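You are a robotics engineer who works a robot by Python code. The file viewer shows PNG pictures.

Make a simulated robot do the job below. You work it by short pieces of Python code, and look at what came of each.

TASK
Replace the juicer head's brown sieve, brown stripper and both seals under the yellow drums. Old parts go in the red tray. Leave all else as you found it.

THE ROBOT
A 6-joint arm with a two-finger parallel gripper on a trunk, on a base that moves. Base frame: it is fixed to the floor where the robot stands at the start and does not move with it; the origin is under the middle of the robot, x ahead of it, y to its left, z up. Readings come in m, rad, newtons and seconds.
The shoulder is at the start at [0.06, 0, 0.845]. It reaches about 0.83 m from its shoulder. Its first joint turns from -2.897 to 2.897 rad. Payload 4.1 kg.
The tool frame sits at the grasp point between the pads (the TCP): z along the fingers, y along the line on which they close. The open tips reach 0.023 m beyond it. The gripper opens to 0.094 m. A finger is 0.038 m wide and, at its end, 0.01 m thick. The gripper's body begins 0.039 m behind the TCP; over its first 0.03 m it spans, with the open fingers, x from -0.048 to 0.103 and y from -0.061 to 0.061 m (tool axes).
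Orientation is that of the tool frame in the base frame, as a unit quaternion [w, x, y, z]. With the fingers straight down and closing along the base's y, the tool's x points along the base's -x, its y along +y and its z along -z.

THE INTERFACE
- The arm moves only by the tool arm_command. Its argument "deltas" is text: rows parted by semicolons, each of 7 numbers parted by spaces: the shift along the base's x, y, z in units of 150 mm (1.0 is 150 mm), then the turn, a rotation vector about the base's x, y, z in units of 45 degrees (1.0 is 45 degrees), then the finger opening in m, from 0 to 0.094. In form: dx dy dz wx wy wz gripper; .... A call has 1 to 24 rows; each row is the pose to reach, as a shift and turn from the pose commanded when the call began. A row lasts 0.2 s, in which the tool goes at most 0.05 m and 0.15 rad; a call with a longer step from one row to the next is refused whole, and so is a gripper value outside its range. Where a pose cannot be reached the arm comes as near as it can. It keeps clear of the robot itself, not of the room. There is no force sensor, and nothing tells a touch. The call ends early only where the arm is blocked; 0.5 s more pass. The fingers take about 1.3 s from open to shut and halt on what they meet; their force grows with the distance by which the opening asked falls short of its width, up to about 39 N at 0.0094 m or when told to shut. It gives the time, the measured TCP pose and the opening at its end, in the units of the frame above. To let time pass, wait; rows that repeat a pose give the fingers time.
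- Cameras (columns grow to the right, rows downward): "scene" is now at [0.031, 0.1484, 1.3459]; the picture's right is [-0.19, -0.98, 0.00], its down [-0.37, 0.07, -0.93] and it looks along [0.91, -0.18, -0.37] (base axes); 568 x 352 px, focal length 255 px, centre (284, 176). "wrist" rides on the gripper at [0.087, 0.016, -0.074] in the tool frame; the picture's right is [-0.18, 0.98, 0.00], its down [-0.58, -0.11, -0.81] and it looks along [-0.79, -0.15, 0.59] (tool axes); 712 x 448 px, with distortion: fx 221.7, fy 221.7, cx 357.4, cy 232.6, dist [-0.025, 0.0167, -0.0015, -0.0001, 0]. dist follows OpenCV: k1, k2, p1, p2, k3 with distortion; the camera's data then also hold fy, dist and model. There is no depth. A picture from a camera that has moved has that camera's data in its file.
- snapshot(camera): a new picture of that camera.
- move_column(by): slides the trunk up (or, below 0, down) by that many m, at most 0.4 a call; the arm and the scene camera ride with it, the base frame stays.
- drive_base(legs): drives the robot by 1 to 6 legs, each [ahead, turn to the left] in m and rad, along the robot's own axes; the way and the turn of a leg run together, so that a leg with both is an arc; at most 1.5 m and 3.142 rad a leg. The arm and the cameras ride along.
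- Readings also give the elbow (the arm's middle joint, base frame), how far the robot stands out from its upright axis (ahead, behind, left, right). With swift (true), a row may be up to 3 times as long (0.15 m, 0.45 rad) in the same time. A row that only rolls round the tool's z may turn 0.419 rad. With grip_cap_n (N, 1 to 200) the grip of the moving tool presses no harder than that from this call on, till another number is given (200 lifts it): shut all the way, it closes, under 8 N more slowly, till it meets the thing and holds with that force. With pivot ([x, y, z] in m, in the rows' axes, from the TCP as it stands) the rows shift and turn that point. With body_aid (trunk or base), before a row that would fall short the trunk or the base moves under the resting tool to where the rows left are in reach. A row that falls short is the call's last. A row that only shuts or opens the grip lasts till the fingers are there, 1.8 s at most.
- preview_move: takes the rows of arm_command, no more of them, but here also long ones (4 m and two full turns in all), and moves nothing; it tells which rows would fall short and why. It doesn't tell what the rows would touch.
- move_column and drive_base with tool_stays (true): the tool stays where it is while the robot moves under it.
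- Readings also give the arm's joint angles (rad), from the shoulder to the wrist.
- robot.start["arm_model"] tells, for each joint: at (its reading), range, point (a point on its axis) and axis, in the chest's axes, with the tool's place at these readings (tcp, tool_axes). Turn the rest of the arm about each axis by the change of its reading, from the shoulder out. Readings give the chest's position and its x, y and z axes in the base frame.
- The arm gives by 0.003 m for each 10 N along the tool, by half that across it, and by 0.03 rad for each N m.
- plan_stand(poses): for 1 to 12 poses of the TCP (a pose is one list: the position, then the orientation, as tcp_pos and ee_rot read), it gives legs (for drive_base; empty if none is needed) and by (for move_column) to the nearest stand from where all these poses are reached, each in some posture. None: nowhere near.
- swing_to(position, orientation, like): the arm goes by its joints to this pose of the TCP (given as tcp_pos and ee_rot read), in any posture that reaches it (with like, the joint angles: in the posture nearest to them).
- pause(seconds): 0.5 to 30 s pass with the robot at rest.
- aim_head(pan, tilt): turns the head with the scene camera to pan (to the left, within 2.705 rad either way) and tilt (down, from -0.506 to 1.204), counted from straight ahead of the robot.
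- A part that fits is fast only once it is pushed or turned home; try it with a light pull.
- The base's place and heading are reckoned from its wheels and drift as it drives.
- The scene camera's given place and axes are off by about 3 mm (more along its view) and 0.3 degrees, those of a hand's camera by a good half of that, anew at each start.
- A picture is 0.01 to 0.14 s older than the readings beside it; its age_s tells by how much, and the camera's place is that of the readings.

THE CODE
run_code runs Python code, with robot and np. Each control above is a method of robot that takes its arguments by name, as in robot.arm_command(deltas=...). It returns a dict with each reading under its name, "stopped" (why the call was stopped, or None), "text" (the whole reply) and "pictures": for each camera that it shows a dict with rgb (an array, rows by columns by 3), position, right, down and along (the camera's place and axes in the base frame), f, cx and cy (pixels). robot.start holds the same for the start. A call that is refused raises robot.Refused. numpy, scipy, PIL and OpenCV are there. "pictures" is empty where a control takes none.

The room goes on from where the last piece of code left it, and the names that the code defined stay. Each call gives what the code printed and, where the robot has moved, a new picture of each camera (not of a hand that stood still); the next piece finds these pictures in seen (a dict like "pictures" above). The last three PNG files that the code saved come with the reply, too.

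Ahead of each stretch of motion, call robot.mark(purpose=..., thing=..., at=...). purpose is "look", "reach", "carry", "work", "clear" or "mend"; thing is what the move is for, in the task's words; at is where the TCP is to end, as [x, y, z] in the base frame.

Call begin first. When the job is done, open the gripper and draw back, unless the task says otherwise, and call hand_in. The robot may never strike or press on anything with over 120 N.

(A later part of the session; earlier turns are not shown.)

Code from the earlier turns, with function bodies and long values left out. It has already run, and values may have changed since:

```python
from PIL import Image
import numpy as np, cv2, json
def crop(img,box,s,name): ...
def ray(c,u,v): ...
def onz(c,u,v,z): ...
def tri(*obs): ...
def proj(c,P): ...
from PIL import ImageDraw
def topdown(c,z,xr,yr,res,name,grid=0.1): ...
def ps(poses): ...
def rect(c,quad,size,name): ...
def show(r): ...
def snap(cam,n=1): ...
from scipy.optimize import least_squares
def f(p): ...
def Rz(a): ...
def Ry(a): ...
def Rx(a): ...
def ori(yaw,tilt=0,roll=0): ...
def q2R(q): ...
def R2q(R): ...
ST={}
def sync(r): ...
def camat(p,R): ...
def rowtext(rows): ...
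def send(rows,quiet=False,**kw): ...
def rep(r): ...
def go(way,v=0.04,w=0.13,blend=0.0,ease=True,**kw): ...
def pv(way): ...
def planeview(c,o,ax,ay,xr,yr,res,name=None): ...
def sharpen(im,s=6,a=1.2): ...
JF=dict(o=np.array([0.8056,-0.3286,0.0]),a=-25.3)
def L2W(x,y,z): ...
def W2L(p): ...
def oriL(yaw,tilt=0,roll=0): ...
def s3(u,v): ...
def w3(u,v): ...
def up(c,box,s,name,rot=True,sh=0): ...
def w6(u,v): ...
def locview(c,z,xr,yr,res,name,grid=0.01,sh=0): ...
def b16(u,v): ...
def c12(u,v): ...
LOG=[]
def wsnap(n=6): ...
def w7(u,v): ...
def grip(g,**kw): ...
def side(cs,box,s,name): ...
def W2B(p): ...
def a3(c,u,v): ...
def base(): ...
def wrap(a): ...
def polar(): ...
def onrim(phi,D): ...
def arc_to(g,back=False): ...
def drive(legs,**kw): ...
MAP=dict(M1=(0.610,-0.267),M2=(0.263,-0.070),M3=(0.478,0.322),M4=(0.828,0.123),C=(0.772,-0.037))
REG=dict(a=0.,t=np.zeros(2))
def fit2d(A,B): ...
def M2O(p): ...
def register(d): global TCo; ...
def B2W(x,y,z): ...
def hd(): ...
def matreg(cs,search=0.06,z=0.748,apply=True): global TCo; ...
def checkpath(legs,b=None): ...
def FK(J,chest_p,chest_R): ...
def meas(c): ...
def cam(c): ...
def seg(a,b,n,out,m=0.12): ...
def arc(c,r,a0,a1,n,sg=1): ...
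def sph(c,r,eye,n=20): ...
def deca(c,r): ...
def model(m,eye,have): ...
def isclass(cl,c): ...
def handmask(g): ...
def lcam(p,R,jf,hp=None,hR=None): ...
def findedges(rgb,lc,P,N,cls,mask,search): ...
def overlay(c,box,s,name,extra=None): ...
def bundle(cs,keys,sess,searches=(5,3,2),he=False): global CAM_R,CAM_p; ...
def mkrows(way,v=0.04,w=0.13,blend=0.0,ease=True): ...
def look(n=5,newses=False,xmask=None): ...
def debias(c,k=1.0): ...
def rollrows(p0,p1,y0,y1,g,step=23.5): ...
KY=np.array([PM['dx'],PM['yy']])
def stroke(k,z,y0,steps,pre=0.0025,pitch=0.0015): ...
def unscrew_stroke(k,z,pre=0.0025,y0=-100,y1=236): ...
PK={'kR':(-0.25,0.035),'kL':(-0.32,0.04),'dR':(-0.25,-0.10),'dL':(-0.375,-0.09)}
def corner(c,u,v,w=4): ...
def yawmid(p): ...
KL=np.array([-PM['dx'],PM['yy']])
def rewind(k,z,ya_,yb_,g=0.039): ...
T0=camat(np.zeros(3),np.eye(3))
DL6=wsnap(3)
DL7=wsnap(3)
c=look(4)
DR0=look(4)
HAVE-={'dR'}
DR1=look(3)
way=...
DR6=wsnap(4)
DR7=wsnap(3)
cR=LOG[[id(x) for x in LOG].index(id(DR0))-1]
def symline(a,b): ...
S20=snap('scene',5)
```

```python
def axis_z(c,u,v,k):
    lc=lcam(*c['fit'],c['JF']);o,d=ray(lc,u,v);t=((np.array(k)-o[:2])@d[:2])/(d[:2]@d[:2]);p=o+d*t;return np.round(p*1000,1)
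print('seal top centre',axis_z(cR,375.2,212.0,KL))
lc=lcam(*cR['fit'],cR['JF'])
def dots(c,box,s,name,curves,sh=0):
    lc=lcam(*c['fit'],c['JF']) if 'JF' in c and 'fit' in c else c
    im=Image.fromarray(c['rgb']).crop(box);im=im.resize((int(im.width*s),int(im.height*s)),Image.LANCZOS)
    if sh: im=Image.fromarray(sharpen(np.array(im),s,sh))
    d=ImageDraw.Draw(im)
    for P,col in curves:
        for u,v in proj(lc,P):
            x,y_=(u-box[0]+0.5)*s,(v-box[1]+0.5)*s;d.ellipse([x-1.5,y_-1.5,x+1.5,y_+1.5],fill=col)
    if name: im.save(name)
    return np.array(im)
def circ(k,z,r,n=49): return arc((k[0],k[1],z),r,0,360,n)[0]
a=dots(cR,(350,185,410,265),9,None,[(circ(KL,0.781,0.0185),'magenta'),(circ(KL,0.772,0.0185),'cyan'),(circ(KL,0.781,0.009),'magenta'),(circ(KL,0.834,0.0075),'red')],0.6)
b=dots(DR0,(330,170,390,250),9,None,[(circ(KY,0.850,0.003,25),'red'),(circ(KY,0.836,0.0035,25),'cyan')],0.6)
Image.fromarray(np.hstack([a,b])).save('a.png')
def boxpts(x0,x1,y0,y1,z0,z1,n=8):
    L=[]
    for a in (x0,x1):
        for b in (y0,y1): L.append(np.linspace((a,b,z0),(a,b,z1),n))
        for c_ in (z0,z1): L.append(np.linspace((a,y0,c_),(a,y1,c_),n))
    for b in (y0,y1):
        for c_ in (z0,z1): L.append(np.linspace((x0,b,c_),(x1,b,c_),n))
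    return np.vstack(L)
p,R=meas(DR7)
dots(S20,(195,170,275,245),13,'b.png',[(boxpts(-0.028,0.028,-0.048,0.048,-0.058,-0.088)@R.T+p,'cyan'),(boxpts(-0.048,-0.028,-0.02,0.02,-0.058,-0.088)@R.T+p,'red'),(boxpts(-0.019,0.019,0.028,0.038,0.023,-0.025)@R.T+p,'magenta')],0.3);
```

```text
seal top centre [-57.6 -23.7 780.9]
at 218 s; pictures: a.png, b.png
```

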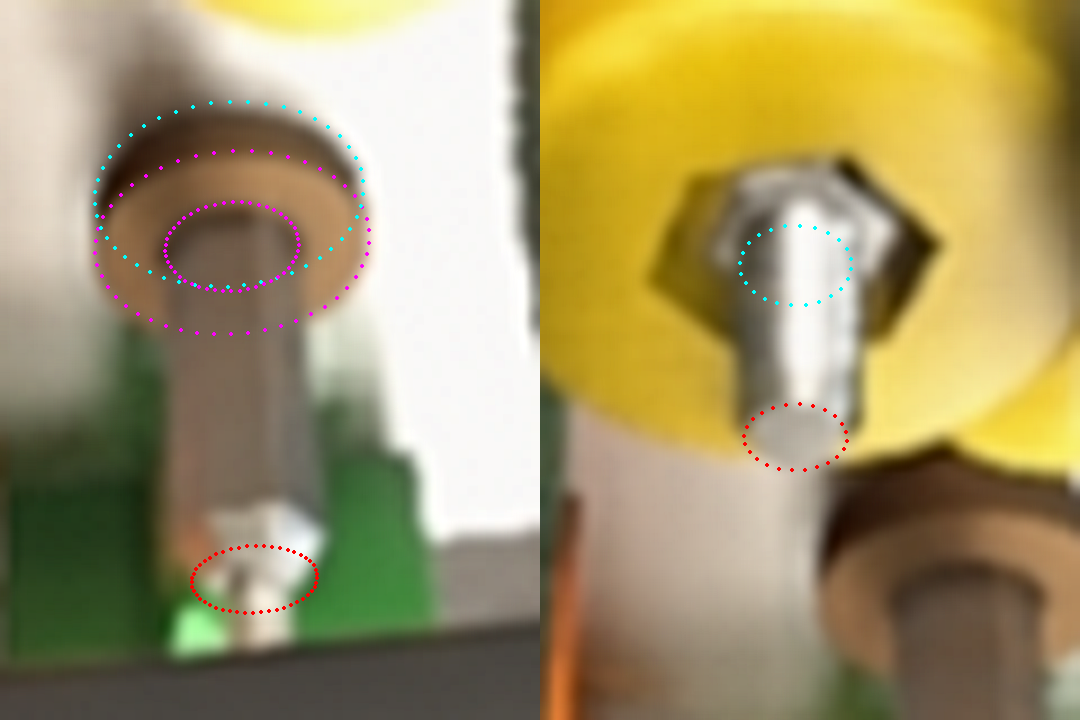

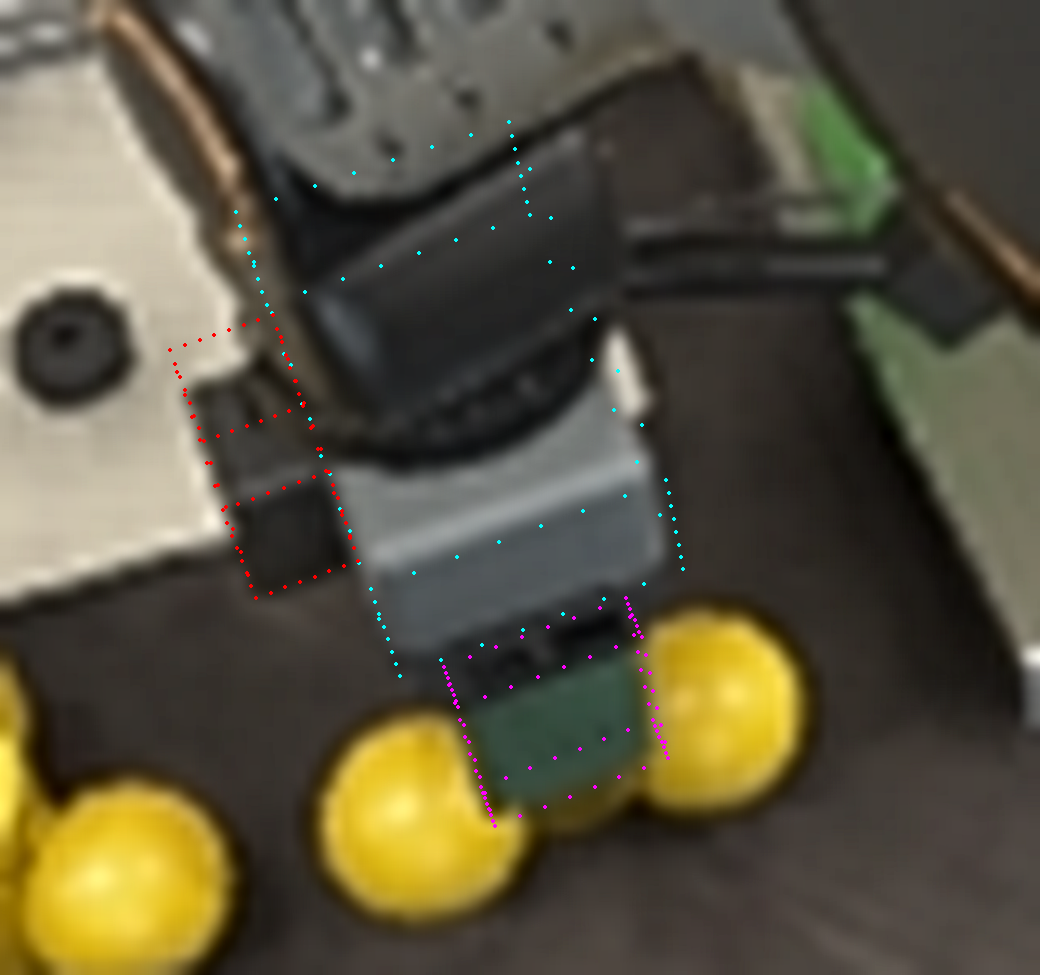

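```python
def surf(x0,x1,y0,y1,z0,z1,h=0.002):
    ax=[np.linspace(min(a,b),max(a,b),max(2,int(abs(b-a)/h)+1)) for a,b in ((x0,x1),(y0,y1),(z0,z1))]
    G=np.stack(np.meshgrid(*ax,indexing='ij'),-1);m=np.ones(G.shape[:3],bool);m[1:-1,1:-1,1:-1]=False;return G[m]
def gripparts(g):
    d=dict(rail=surf(-0.0255,0.0255,-0.048,0.048,-0.039,-0.058),house=surf(-0.029,0.029,-0.049,0.049,-0.058,-0.092),motor=surf(-0.048,-0.028,-0.021,0.021,-0.055,-0.095),
      wrist=surf(-0.042,0.042,-0.042,0.042,-0.092,-0.13,0.004),camera=surf(0.07,0.105,0.0,0.035,-0.058,-0.095,0.004))
    d['fing']=np.vstack([surf(-0.019,0.019,s_*g/2,s_*(g/2+t),z0,z1) for s_ in (1,-1) for t,z0,z1 in ((0.0105,0.023,0.005),(0.013,0.005,-0.022),(0.017,-0.022,-0.039))])
    return d
def sdbox(P,lo,hi):
    q=np.maximum(np.array(lo)-P,P-np.array(hi));return np.linalg.norm(np.maximum(q,0),axis=1)+np.minimum(q.max(1),0)
def ext(d2,P,z0,z1):
    q=np.c_[d2,np.maximum(z0-P[:,2],P[:,2]-z1)];return np.linalg.norm(np.maximum(q,0),axis=1)+np.minimum(q.max(1),0)
def sdcyl(P,c,r,z0,z1): return ext(np.linalg.norm(P[:,:2]-c,axis=1)-r,P,z0,z1)
def obstacles(P,have=()):
    o=dict(teal=sdbox(P,(-0.08,-0.124,0.77),(0.08,-0.0845,0.823)),tap=sdcyl(P,(0,-0.104),0.011,0.82,0.856),plate=P[:,2]-0.773)
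    for s_,n in ((1,'R'),(-1,'L')):
        c=np.array([s_*0.0576,0.0566]);d=np.linalg.norm(P[:,:2]-c,axis=1)-0.05
        for a in (30,150,270): d=np.maximum(d,0.0335-np.linalg.norm(P[:,:2]-c-0.054*np.array([np.cos(np.radians(a)),np.sin(np.radians(a))]),axis=1))
        o['orange'+n]=np.minimum.reduce([ext(d,P,0.782,0.822),sdcyl(P,c,0.021,0.77,0.836),sdcyl(P,c,0.015,0.83,0.853)])
        k=(s_*0.0576,-0.0238);o['shaft'+n]=np.minimum.reduce([sdcyl(P,k,0.008,0.77,0.834),sdcyl(P,k,0.004,0.83,0.849),sdcyl(P,k,0.003,0.83,0.850)])
        xs=sorted((s_*0.12,s_*0.138));xt=sorted((s_*0.097,s_*0.12));xb=sorted((s_*0.066,s_*0.088))
        o['strip'+n]=np.minimum(sdbox(P,(xs[0],-0.047,0.77),(xs[1],0.023,0.813)),sdbox(P,(xt[0],-0.02,0.77),(xt[1],-0.004,0.812)))
        o['slot'+n]=sdbox(P,(xb[0],-0.085,0.77),(xb[1],-0.068,0.795))
        if 'd'+n in have:
            o['drum'+n]=np.minimum.reduce([sdcyl(P,k,0.022,0.78,0.836)]+[np.linalg.norm(P-[k[0]+0.0358*np.cos(np.radians(a)),k[1]+0.0358*np.sin(np.radians(a)),0.8037],axis=1)-0.0207 for a in (90,210,330)])
    return o
def clearance(pL,RL,g,have=(),n=5):
    out=[]
    for k,Q in gripparts(g).items():
        for kk,d in obstacles(Q@RL.T+pL,have).items(): out.append((round(float(d.min())*1000,1),k,kk))
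    return sorted(out)[:n]
def sealpose(k,yaw,tilt=-39,x0=-0.0135,zc=0.7772):
    RL=ori(yaw,tilt);return np.array([k[0],k[1],zc])-RL@np.array([x0,0,0.023]),RL
for k,yaws in ((KY,(180,185,190,-8)),(KL,(-5,188))):
    for yaw in yaws:
        pL,RL=sealpose(k,yaw);print(k,yaw,np.round(pL,4),clearance(pL,RL,0.047))
pL,RL=sealpose(KY,186);pv([(L2W(0,-0.03,0.95),oriL(185,-20)),(L2W(*(pL+[0,0,0.1])),oriL(186,-39)),(L2W(*pL),oriL(186,-39))])
```

```text
[ 0.0576 -0.0238] 180 [ 0.0536 -0.0238  0.8036] [(0.1, 'fing', 'orangeR'), (0.7, 'fing', 'plate'), (2.9, 'rail', 'orangeR'), (4.8, 'rail', 'shaftR'), (10.2, 'fing', 'slotR')]
[ 0.0576 -0.0238] 185 [ 0.0536 -0.0241  0.8036] [(0.7, 'fing', 'plate'), (1.7, 'fing', 'orangeR'), (4.8, 'rail', 'shaftR'), (6.7, 'rail', 'orangeR'), (8.4, 'rail', 'teal')]
[ 0.0576 -0.0238] 190 [ 0.0537 -0.0244  0.8036] [(0.7, 'fing', 'plate'), (3.3, 'fing', 'orangeR'), (4.4, 'rail', 'teal'), (4.8, 'rail', 'shaftR'), (7.6, 'house', 'teal')]
[ 0.0576 -0.0238] -8 [ 0.0615 -0.0243  0.8036] [(0.7, 'fing', 'plate'), (1.2, 'fing', 'stripR'), (2.8, 'fing', 'orangeR'), (3.1, 'motor', 'stripR'), (4.8, 'rail', 'shaftR')]
[-0.0576 -0.0238] -5 [-0.0536 -0.0241  0.8036] [(0.7, 'fing', 'plate'), (1.7, 'fing', 'orangeL'), (4.8, 'rail', 'shaftL'), (6.7, 'rail', 'orangeL'), (8.4, 'rail', 'teal')]
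[-0.0576 -0.0238] 188 [-0.0615 -0.0243  0.8036] [(0.7, 'fing', 'plate'), (1.2, 'fing', 'stripL'), (2.8, 'fing', 'orangeL'), (3.1, 'motor', 'stripL'), (4.8, 'rail', 'shaftL')]
every row is in reach
at 218 s; pictures: scene, wrist
```

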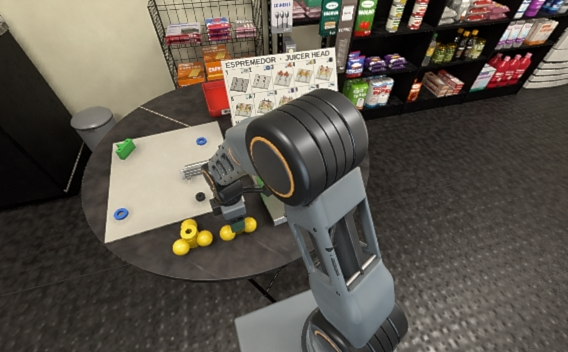

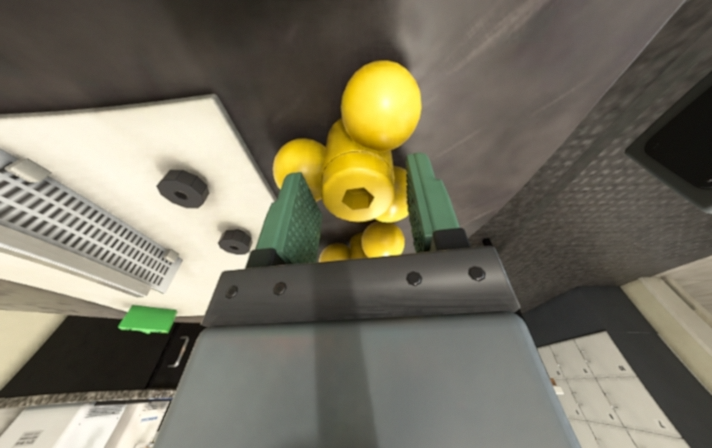

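```python
def WR(RL): return Rz(JF['a'])@RL
pS,RS=sealpose(KY,188,-38.5,-0.0135,0.7775);print(pS,clearance(pS,RS,0.044))
robot.mark(purpose="reach", thing="old seal under the right yellow drum", at=list(L2W(*pS)))
way=[(L2W(*PK['dR'],0.86),None,0.056),(L2W(-0.21,-0.09,0.925),oriL(181,-8),0.05),(L2W(0.02,-0.03,0.935),oriL(187,-34),0.044),(L2W(*(pS+[0,0,0.09])),WR(RS),0.044)]
r=go(way,blend=0.03)
c=look(5);SR0=c
overlay(c,(150,0,560,270),3,'a.png')
dots(c,(310,60,410,200),8,'b.png',[(circ(KY,0.781,0.018),'magenta'),(circ(KY,0.850,0.003,25),'red')],0.4);
```

```text
[ 0.0539 -0.0243  0.8039] [(1.1, 'fing', 'plate'), (3.7, 'fing', 'orangeR'), (4.3, 'rail', 'shaftR'), (6.0, 'rail', 'teal'), (9.0, 'house', 'teal')]
t 221.5 tcp [ 0.9118 -0.3859  0.8914] err mm [ 1.2  2.6 -2.5] rot err deg [ 0.21 -0.05  0.06] w 0.044 J [0.119, 0.408, 0.0, 1.854, -0.897, 0.848, -1.307] chest z 0.9441
pts [92] median res px 0.19 pose corr [[-0.2, -0.3, -0.1, -0.3, -0.2, 0.7]]
  TCP local mm [ 54.3 -22.6 891.4] cmd [ 53.9 -24.3 893.9] yaw/-tilt/roll [-172.05   38.54   -0.23] w 0.044
at 221 s; pictures: scene, wrist, a.png, b.png
```

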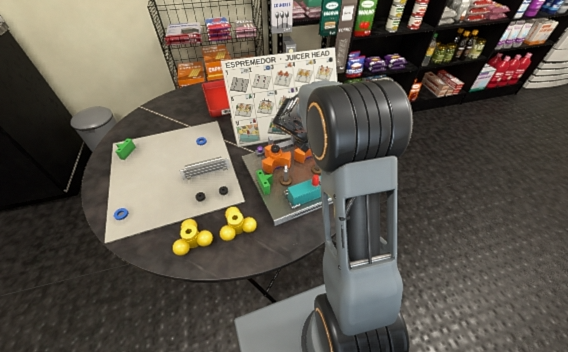

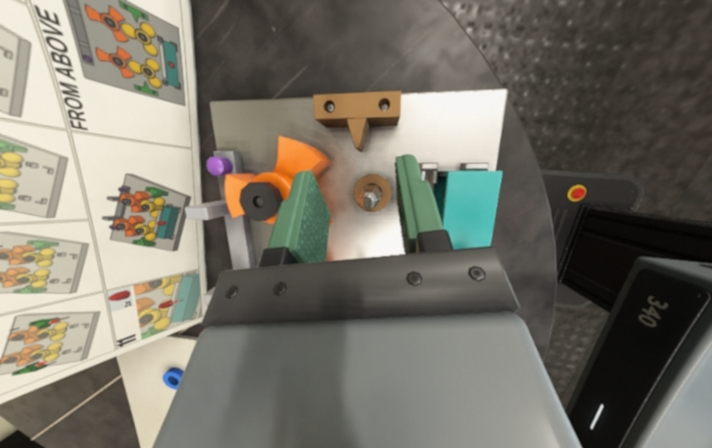

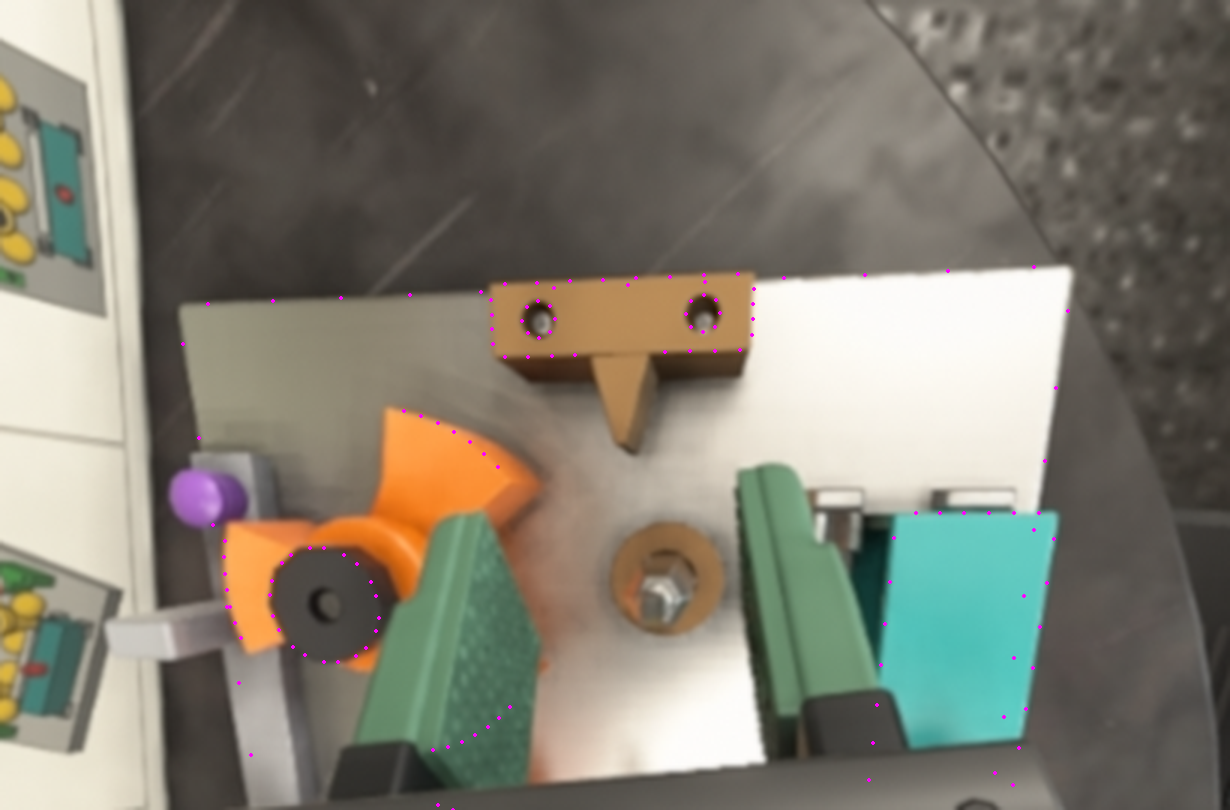

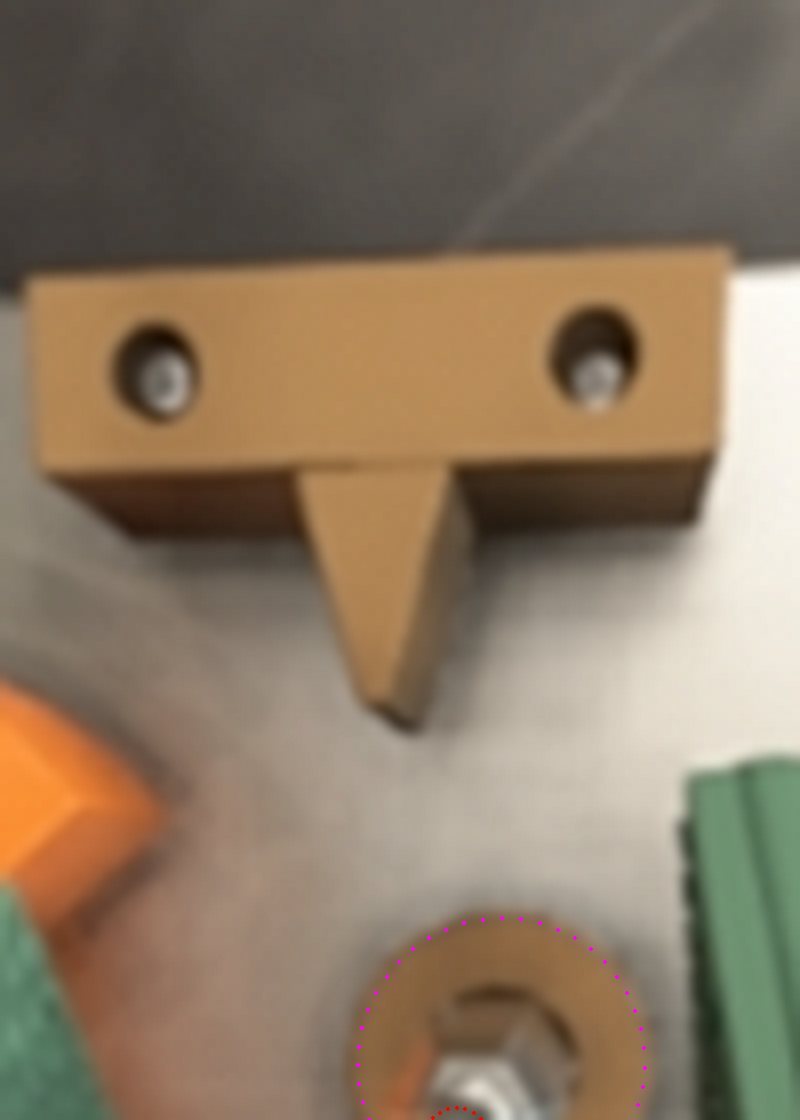

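```python
debias(c,0.5)
r=go([(L2W(*(pS+[0,0,0.016])),WR(RS),0.0445)],v=0.015)
c=look(5);SR1=c
print(clearance(c['L'],Rz(JF['a']).T@c['fit'][1],0.0445))
dots(c,(300,150,420,265),9,'b.png',[(circ(KY,0.781,0.018),'magenta'),(circ(KY,0.850,0.003,25),'red')],0.4);
```

```text
t 223.4 tcp [ 0.9106 -0.3883  0.8194] err mm [-0.   0.2 -0.5] rot err deg [ 0.19 -0.2   0.05] w 0.044 J [0.117, 0.546, 0.0, 1.894, -1.042, 0.747, -1.1] chest z 0.9441
pts [96] median res px 0.21 pose corr [[-0.9, -0.0, 1.0, -0.0, -0.1, 0.4]]
  TCP local mm [ 53.3 -23.8 820.5] cmd [ 53.9 -24.3 819.9] yaw/-tilt/roll [-172.02   38.61   -0.22] w 0.044
[(5.5, 'fing', 'orangeR'), (11.7, 'house', 'tap'), (12.9, 'fing', 'slotR'), (13.6, 'fing', 'shaftR'), (13.7, 'rail', 'teal')]
at 223 s; pictures: scene, wrist, b.png
```

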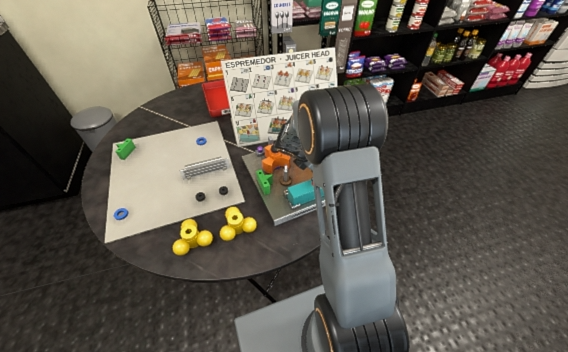

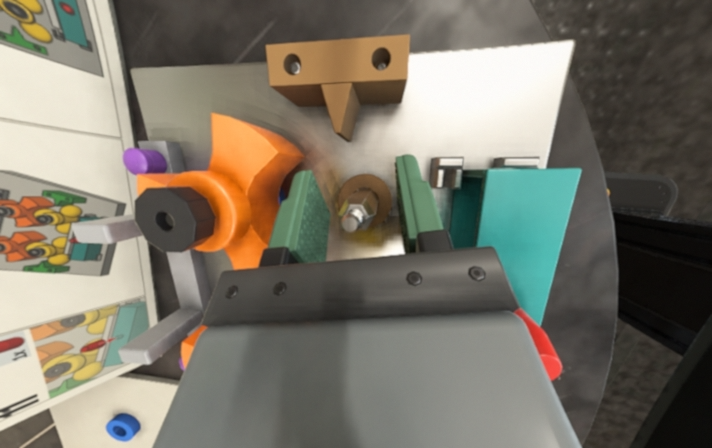

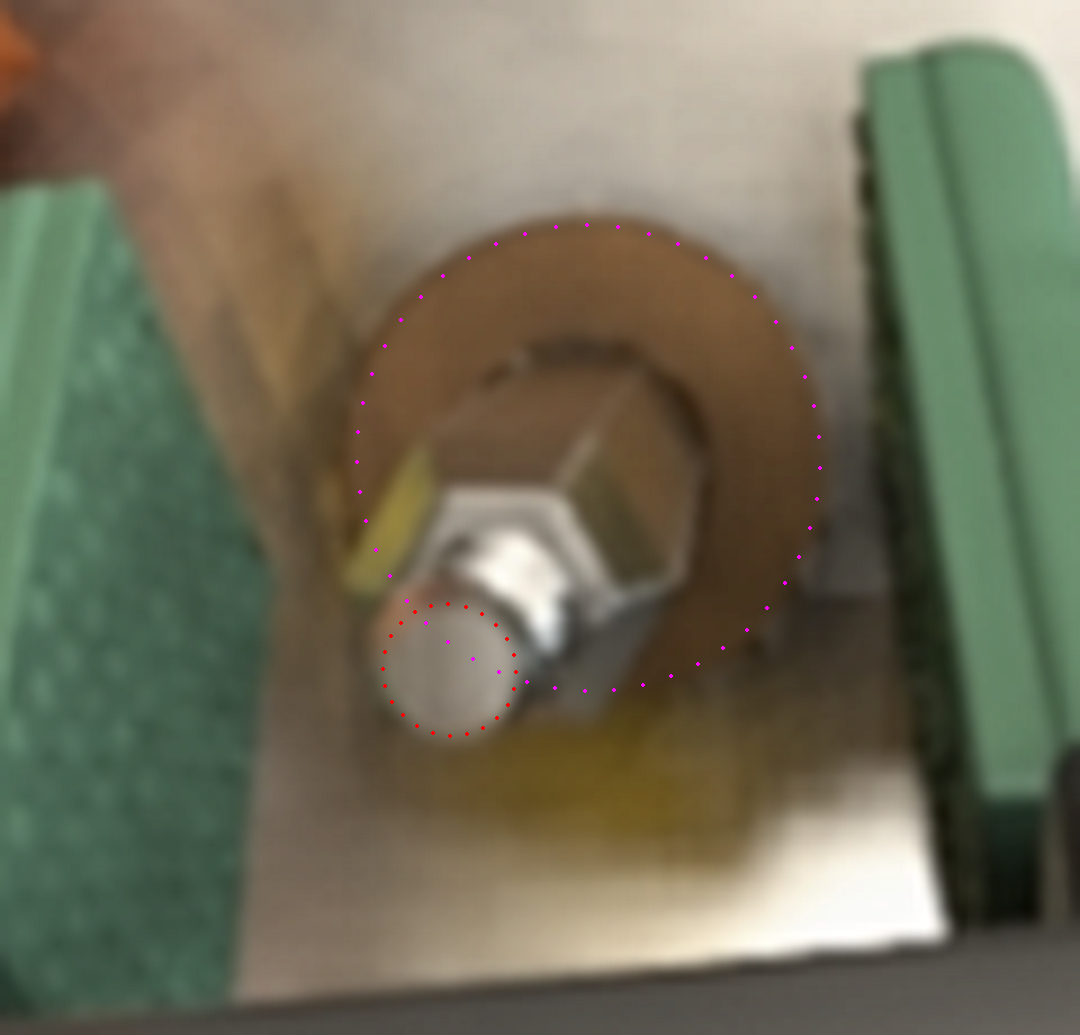

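```python
debias(c,0.5)
r=go([(L2W(*pS),WR(RS),0.0445)],v=0.005)
c=look(4);SR2=c
print(clearance(c['L'],Rz(JF['a']).T@c['fit'][1],0.0445))
assert c['L'][2]<pS[2]+0.0018
r=grip(0.0);SR3=look(4)
robot.mark(purpose="work", thing="old seal under the right yellow drum", at=list(L2W(*(pS+[0,0,0.09]))))
r=go([(L2W(*(pS+[0,0,0.008])),None,0.0)],v=0.003,ease=False)
SR4=look(4)
side([SR2,SR3,SR4],(310,150,420,265),4.2,'a.png')
```

```text
t 224.7 tcp [ 0.9113 -0.3888  0.8038] err mm [ 0.7 -0.3 -0.1] rot err deg [-0.2   0.38  0.02] w 0.044 J [0.117, 0.585, 0.0, 1.888, -1.063, 0.733, -1.07] chest z 0.9441
pts [98] median res px 0.22 pose corr [[-0.6, 1.0, -0.0, -0.0, -0.8, 0.9]]
  TCP local mm [ 53.5 -23.8 804.2] cmd [ 53.9 -24.3 803.9] yaw/-tilt/roll [-171.63   38.31    0.39] w 0.044
[(1.2, 'fing', 'plate'), (3.3, 'fing', 'orangeR'), (4.6, 'rail', 'shaftR'), (6.6, 'rail', 'teal'), (9.2, 'rail', 'orangeR')]
t 225.9 tcp [ 0.9112 -0.3888  0.8039] err mm [ 0.6 -0.3 -0. ] rot err deg [-0.2   0.38  0.02] w 0.0364 J [0.117, 0.585, 0.0, 1.888, -1.065, 0.735, -1.07] chest z 0.9441
pts [99] median res px 0.26 pose corr [[-0.5, 1.0, -0.0, -0.1, -0.7, 1.0]]
  TCP local mm [ 53.5 -23.8 804.3] cmd [ 53.9 -24.3 803.9] yaw/-tilt/roll [-171.63   38.32    0.4 ] w 0.0364
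t 226.9 tcp [ 0.9117 -0.3876  0.8116] err mm [ 1.1  0.9 -0.3] rot err deg [-0.2   0.38  0.02] w 0.0364 J [0.117, 0.569, 0.0, 1.885, -1.045, 0.744, -1.094] chest z 0.9441
pts [97] median res px 0.23 pose corr [[-0.1, 0.2, 0.5, 0.4, -0.6, 0.8]]
  TCP local mm [ 53.5 -22.9 811.8] cmd [ 53.9 -24.3 811.9] yaw/-tilt/roll [-171.63   38.28    0.41] w 0.0364
at 227 s; pictures: scene, wrist, a.png
```

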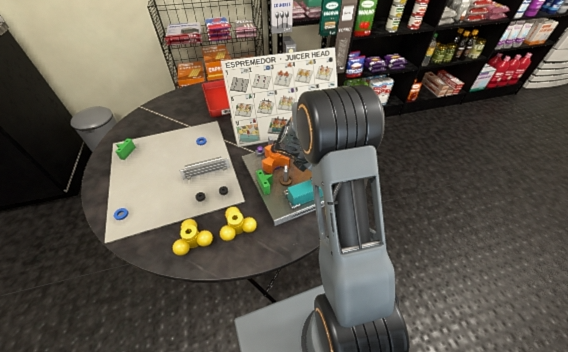

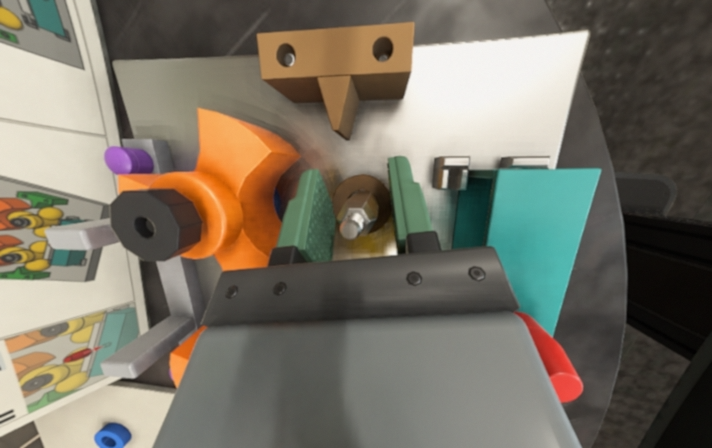

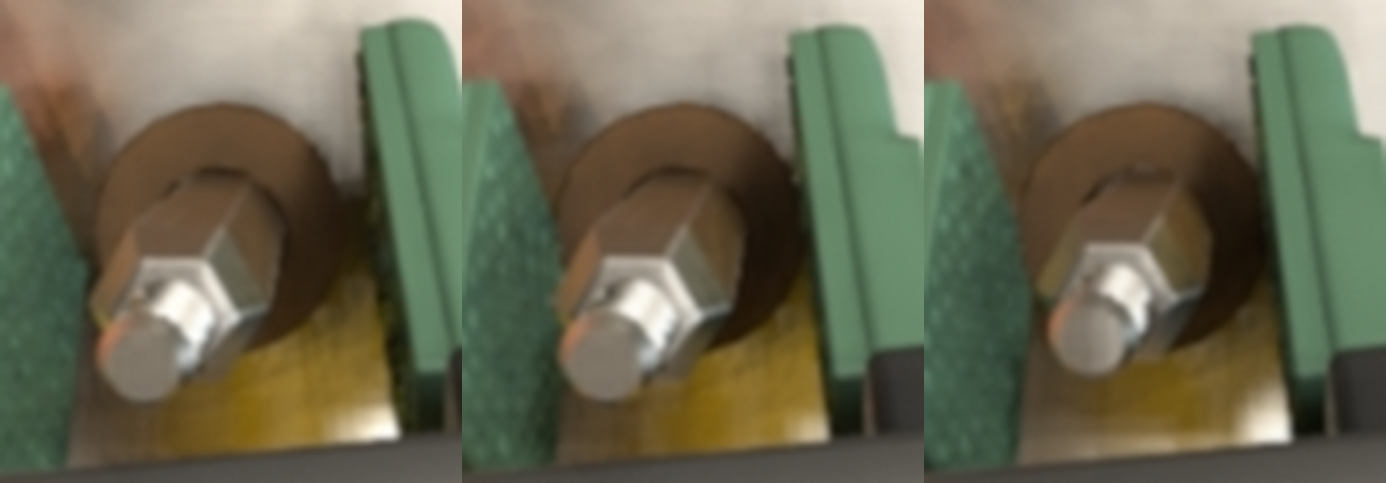

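```python
robot.mark(purpose="carry", thing="old seal to the red tray", at=[0.98,0.22,0.78])
r=go([(L2W(*(pS+[0,-0.0007,0.085])),None,0.0)],v=0.012)
SR5=look(3)
carry=B2W(0.33,-0.35,0.99);Rc=ori(hd()+70,-38.5)
way=[(L2W(*(pS+[0.01,-0.01,0.14])),None,0.0),(carry,Rc,0.0)]
pv([(p,R if R is not None else ST['R']) for p,R,g in way])
r=go(way,blend=0.03)
def outbound():
    ph,D,h=polar();t=wrap(np.radians(ph-90+1-h))*1.04;b,g=checkpath([[0,t]]);assert g>0.025
    drive([[0,t]])
    leg=arc_to(onrim(175+REG['a'],0.80));b,g=checkpath([leg]);assert g>0.035
    drive([leg])
    r=robot.aim_head(pan=-0.95,tilt=0.75);ST['r']=r
    Sx=snap('scene',2);matreg([Sx],z=0.746)
    leg=arc_to(onrim(109+REG['a'],0.75));b,g=checkpath([leg]);assert g>0.04
    return leg
leg=outbound()
side([SR5],(310,150,420,265),6,'a.png')
```

```text
t 229.0 tcp [ 0.91   -0.3897  0.8881] err mm [-0.3 -0.6 -0.8] rot err deg [-0.2   0.38  0.02] w 0.0364 J [0.119, 0.408, 0.0, 1.862, -0.895, 0.846, -1.307] chest z 0.9441
pts [97] median res px 0.18 pose corr [[-0.0, -0.1, -0.1, -0.2, -0.2, 0.7]]
  TCP local mm [ 53.9 -25.5 888.4] cmd [ 53.9 -25.  888.9] yaw/-tilt/roll [-171.65   38.3     0.41] w 0.0364
every row is in reach
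t 231.7 tcp [ 0.9844 -0.6513  0.9912] err mm [ 3.6 -1.   1.2] rot err deg [-0.25  0.31  0.19] w 0.0364 J [0.682, 0.147, 0.0, 1.887, -0.768, 1.014, -1.522] chest z 0.9441
end [ 0.5118 -0.7572] 159.6 rim gap 0.048 foot gap 0.035 other 1.016
t 236.2 tcp [ 0.3434 -0.2992  0.9912] q [-0.129  0.865  0.378  0.304] w 0.0364 base [0.5104, -0.7544, 2.746] J [0.681, 0.145, 0.0, 1.888, -0.768, 1.016, -1.52] chest z 0.9441 stopped None
polar [244.606   0.779 157.334]
end [0.0483 0.0269] 83.9 rim gap 0.12 foot gap 0.112 other 0.268
t 241.2 tcp [0.423  0.3183 0.9919] q [ 0.069  0.925 -0.188  0.322] w 0.0364 base [0.0485, 0.0108, 1.51] J [0.681, 0.145, 0.0, 1.888, -0.768, 1.016, -1.52] chest z 0.9444 stopped None
polar [175.606   0.798  86.517]
matreg a -1.56 t [0.1114 0.0029] inliers 79 / 81 normals sv [6.4 6.2]
polar [175.485   0.836  86.517]
end [0.6573 0.6605] 7.2 rim gap 0.116 foot gap 0.133 other 0.167
at 243 s; pictures: scene, wrist, a.png
```

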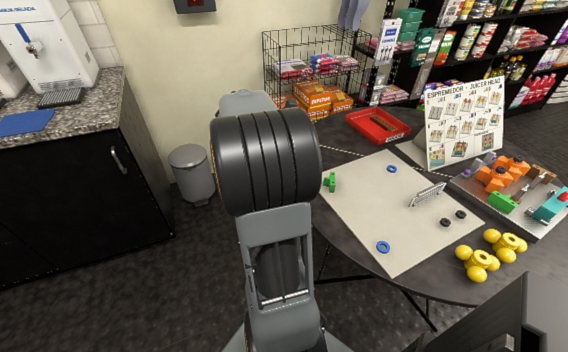

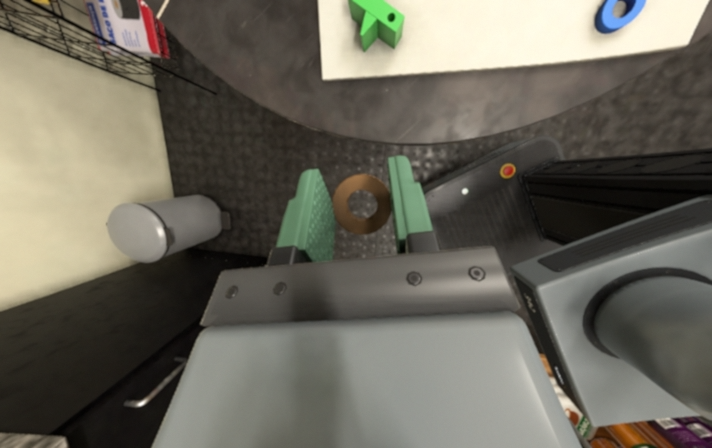

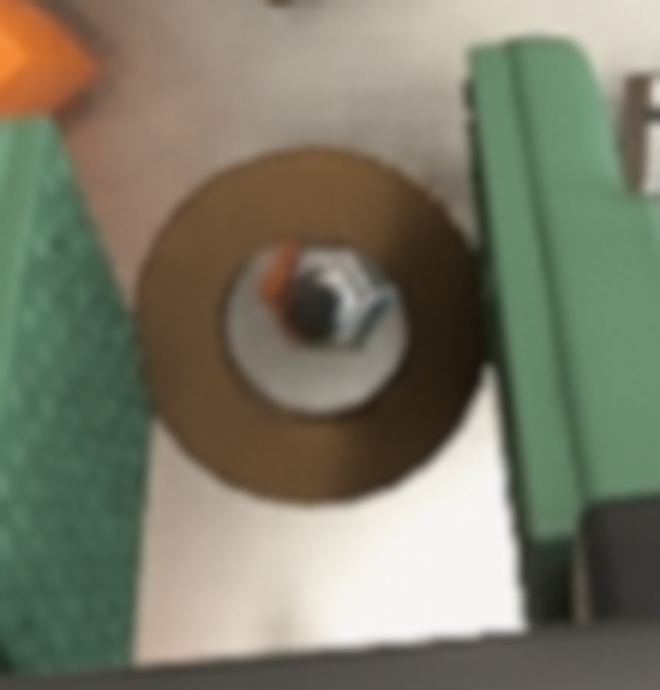

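```python
r=drive([leg])
Sx=snap('scene',3);Wx=wsnap(3);matreg([Sx],z=0.746)
def trayframe():
    T_=M2O(MAP['TRAY']);el=(T_[1]-T_[0]+T_[2]-T_[3]);el/=np.linalg.norm(el);return T_,T_.mean(0),el,np.array([el[1],-el[0]]),np.degrees(np.arctan2(el[1],el[0]))
T_,tc,el,es,ya=trayframe();print(T_,tc,ya)
k=cam(Wx)
dots(k,(60,0,660,270),2.3,'a.png',[(np.vstack([np.linspace([*T_[i],0.781],[*T_[(i+1)%4],0.781],20) for i in range(4)]),'cyan')]);
```

```text
t 247.5 tcp [1.0137 0.3483 0.9934] q [-0.254 -0.61   0.721 -0.21 ] w 0.0364 base [0.6256, 0.6344, 0.174] J [0.679, 0.143, 0.0, 1.887, -0.766, 1.016, -1.522] chest z 0.9444 stopped None
polar [110.408   0.736   9.969]
matreg a 0.37 t [ 0.1238 -0.016 ] inliers 67 / 84 normals sv [6.3 5.2]
polar [111.616   0.734   9.969]
[[0.9491 0.1574]
 [1.067  0.3608]
 [1.2347 0.2654]
 [1.1198 0.063 ]] [1.0927 0.2116] 60.165078888538105
at 248 s; pictures: scene, wrist, a.png
```

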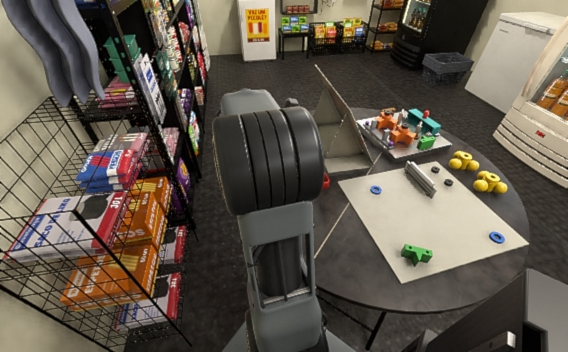

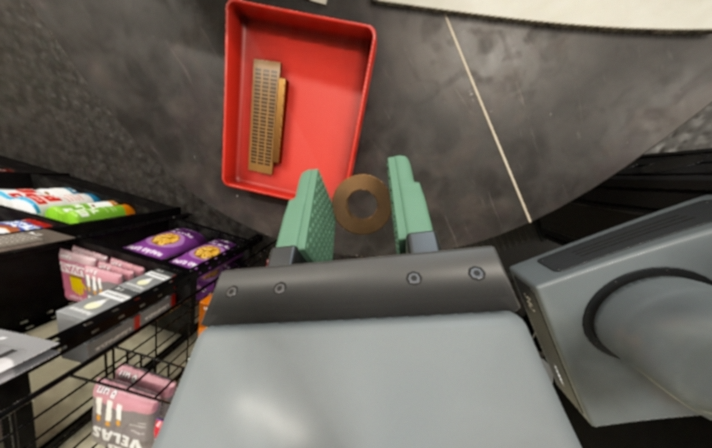

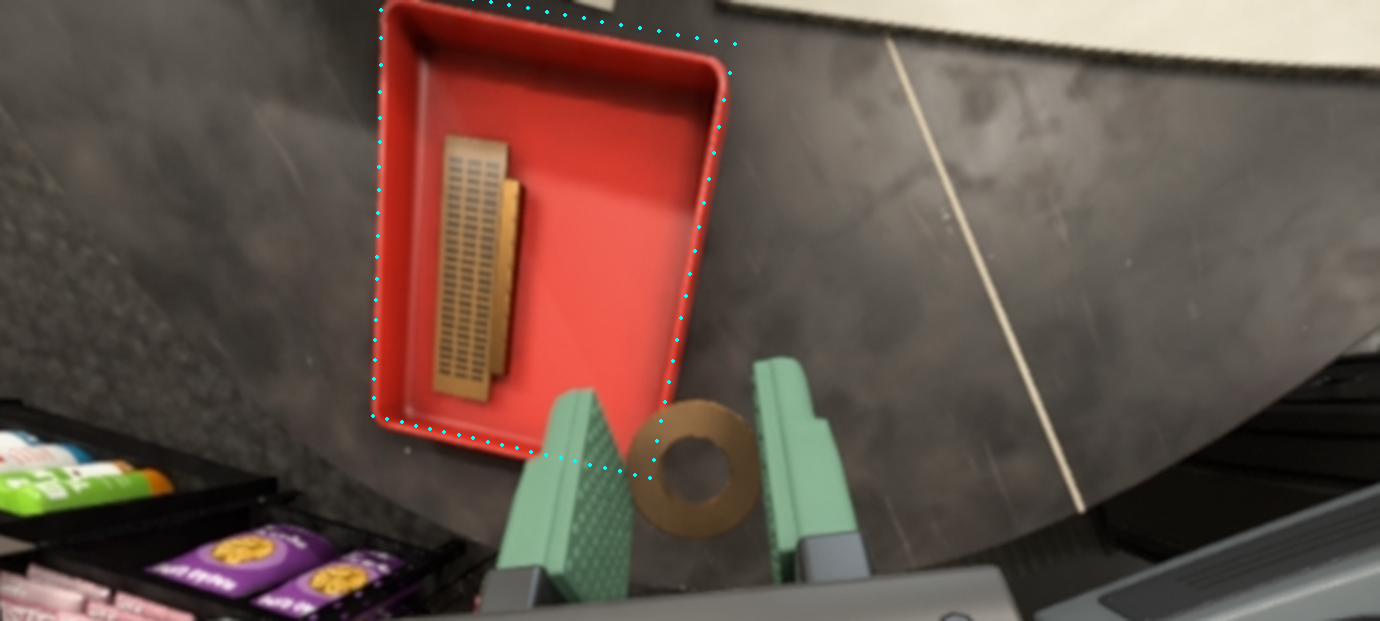

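```python
def ringpose(xy,floor,yaw,tilt=-38.5,x0=-0.0135,dz=0.0045):
    R=ori(yaw,tilt);return np.array([xy[0],xy[1],floor+dz])-R@np.array([x0,0,0.023]),R
pT,RT=ringpose(tc-0.05*el-0.033*es,0.7455,ya)
robot.mark(purpose="carry", thing="old seal into the red tray", at=list(pT))
way=[(pT+np.array([0,0.01,0.11]),RT,0.0),(pT+np.array([0,0,0.012]),RT,0.0)]
pv([(p,R) for p,R,g in way]+[(pT,RT)])
# new seal on the mat
print(onz(Sx,376,190,0.754),onz(Sx,496.5,237.5,0.754))
rg=onz(Sx,376,190,0.754)[:2];pG,RG=ringpose(rg,0.746,48);pv([(pG+[0,0,0.1],RG),(pG,RG)])
```

```text
every row is in reach
[0.8201 0.0549 0.754 ] [ 0.4617 -0.0286  0.754 ]
every row is in reach
at 248 s; pictures: scene, wrist
```

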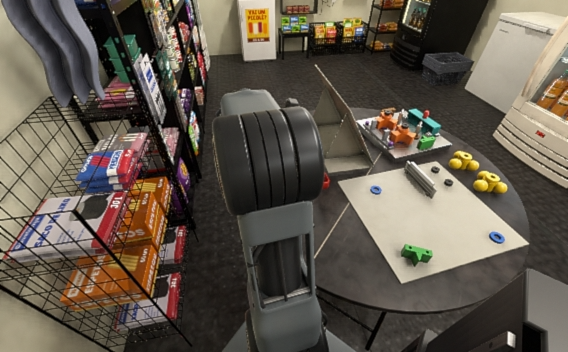

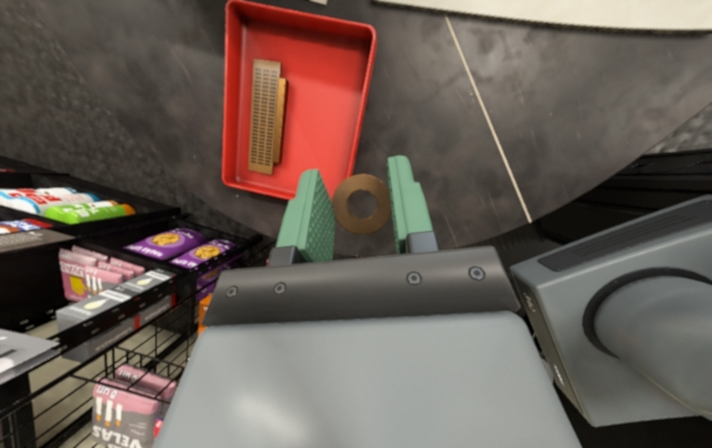

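```python
r=go(way,blend=0.03)
r=go([(pT,RT,0.0)],v=0.005)
robot.mark(purpose="clear", thing="old seal", at=list(pT+[0,0,0.08]))
r=grip(0.048);Wa=wsnap(2)
robot.mark(purpose="reach", thing="new blue seal", at=list(pG))
way=[(pT+[0,0.005,0.075],RT,0.048),(np.array([0.96,0.22,0.87]),RT,0.048),(np.array([0.84,0.14,0.85]),RG,0.048),(pG+[0,0,0.035],RG,0.048)]
r=go(way,blend=0.03)
Wb=wsnap(4)
side([Wa,Wb],(270,110,450,265),3.8,'a.png')
```

```text
t 249.9 tcp [1.0404 0.1858 0.7865] err mm [-0.6 -2.1 -1.9] rot err deg [-0.01 -0.17  0.02] w 0.0364 J [0.904, 0.897, 0.0, 1.361, -0.862, 0.93, -1.225] chest z 0.9444
t 251.1 tcp [1.0417 0.1865 0.7747] err mm [ 0.7 -1.4 -1.7] rot err deg [-0.07 -0.2   0.15] w 0.0364 J [0.904, 0.922, 0.0, 1.356, -0.873, 0.918, -1.206] chest z 0.9445
t 251.9 tcp [1.0402 0.1872 0.7749] err mm [-0.8 -0.7 -1.5] rot err deg [-0.06 -0.07  0.  ] w 0.0484 J [0.904, 0.918, 0.0, 1.363, -0.873, 0.916, -1.204] chest z 0.9444
t 255.6 tcp [0.8237 0.0582 0.8118] err mm [ 1.1  0.6 -0.1] rot err deg [0.01 0.   0.02] w 0.0484 J [1.349, 0.852, 0.0, 1.354, -0.874, 0.826, -1.433] chest z 0.9444
at 256 s; pictures: scene, wrist, a.png
```

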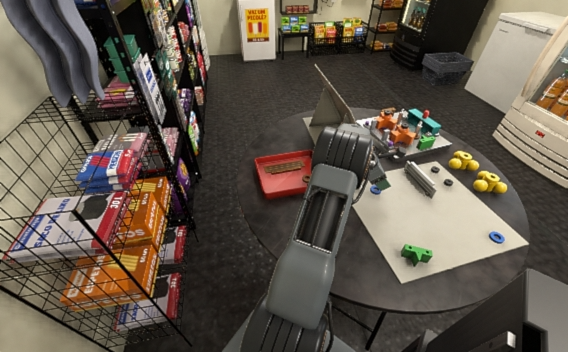

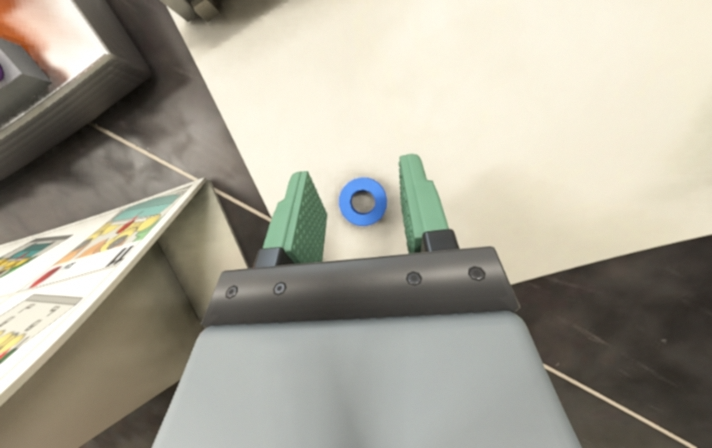

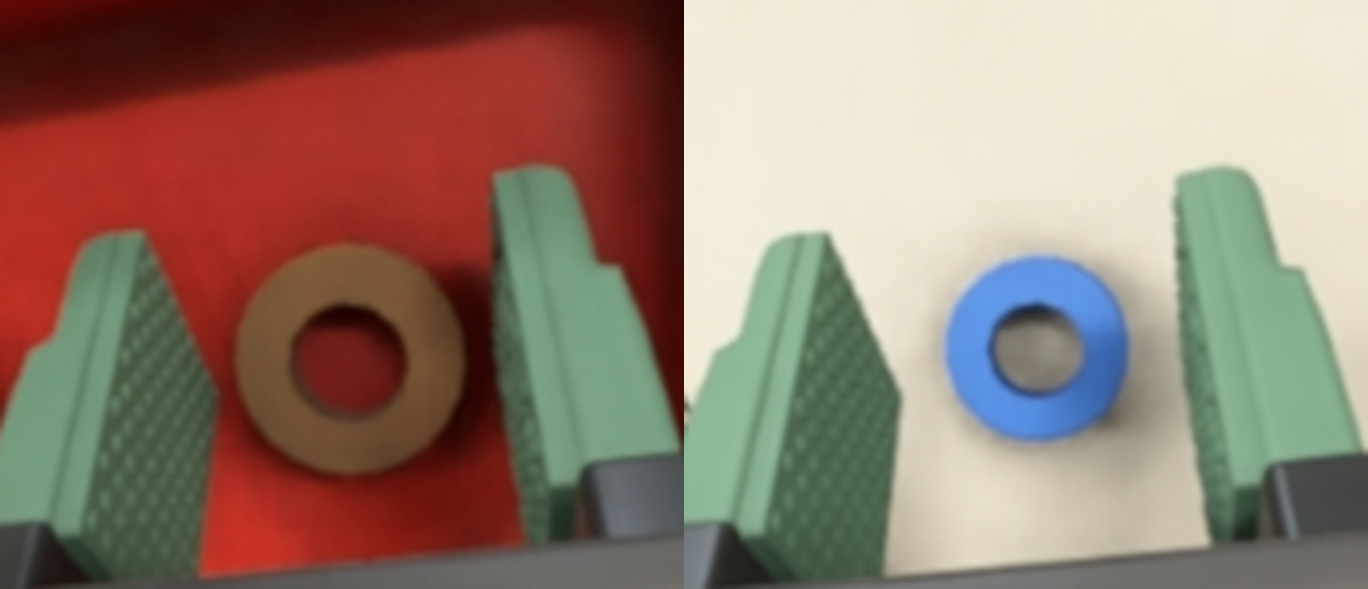

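```python
def fitring(c,lc,cen,R=0.0188,cl='blue',freez=False,freer=False,Rm=np.eye(3)):
    """circle in the plane Rm[:, :2] through cen"""
    x=np.zeros(4);mask=np.zeros((448,712),np.uint8)
    def pts(x):
        P,N=arc((0,0,0),R+x[3]*1e-3*freer,0,350,36);return (P+np.array([x[0],x[1],x[2]*freez])*1e-3)@Rm.T+cen,N@Rm.T
    for srch in (9,4,2):
        P,N=pts(x);idx,q,nn=findedges(c['rgb'],lc,P,N,[cl]*len(P),mask,srch)
        s=least_squares(lambda x:np.r_[((proj(lc,pts(x)[0][idx])-q)*nn).sum(1),1e-3*x],x,loss='cauchy',f_scale=0.2*srch);x=s.x
    out=Rm@(np.array([x[0],x[1],x[2]*freez])*1e-3)+cen
    print('  ring n',len(idx),'res %.2f'%np.median(np.abs(s.fun[:-4])),'centre',np.round(out*1000,1),'R',round(R*1000+x[3]*freer,2));return out
k=cam(Wb);g0=onz(k,362.8,201.5,0.754)
g1=fitring(Wb,k,g0,freer=True)
print('old seal in hand:');fitring(SR5,lcam(*SR5['fit'],SR5['JF']),np.array([*KY,0.781])+SR5['L']-SR3['L'],cl='any',freer=True);print(SR5['L'])
Wb['fit']=meas(Wb);debias(Wb,0.7)
pG,RG=ringpose(g1[:2],0.746,48)
r=go([(pG+[0,0,0.012],RG,0.046)],v=0.01,quiet=True)
r=go([(pG,RG,0.046)],v=0.004)
Wc=wsnap(4);k=cam(Wc);g2=fitring(Wc,k,g1,freer=True);print(np.round((meas(Wc)[0]-pG)*1000,1))
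side([SR2,Wc],(310,150,420,265),6,'a.png')
```

```text
ring n 36 res 0.16 centre [825.5  54.9 754. ] R 19.08
old seal in hand:
  ring n 31 res 0.10 centre [ 57.9 -24.8 865.2] R 18.83
[ 0.0539 -0.0255  0.8884]
t 258.2 tcp [0.8273 0.0564 0.7776] err mm [-0.7 -1.3  0.7] rot err deg [0.01 0.   0.02] w 0.0462 J [1.346, 0.927, 0.0, 1.335, -0.915, 0.792, -1.37] chest z 0.9445
  ring n 36 res 0.17 centre [826.1  54.7 754. ] R 19.02
[ 0.  -0.9  0.6]
at 258 s; pictures: scene, wrist, a.png
```

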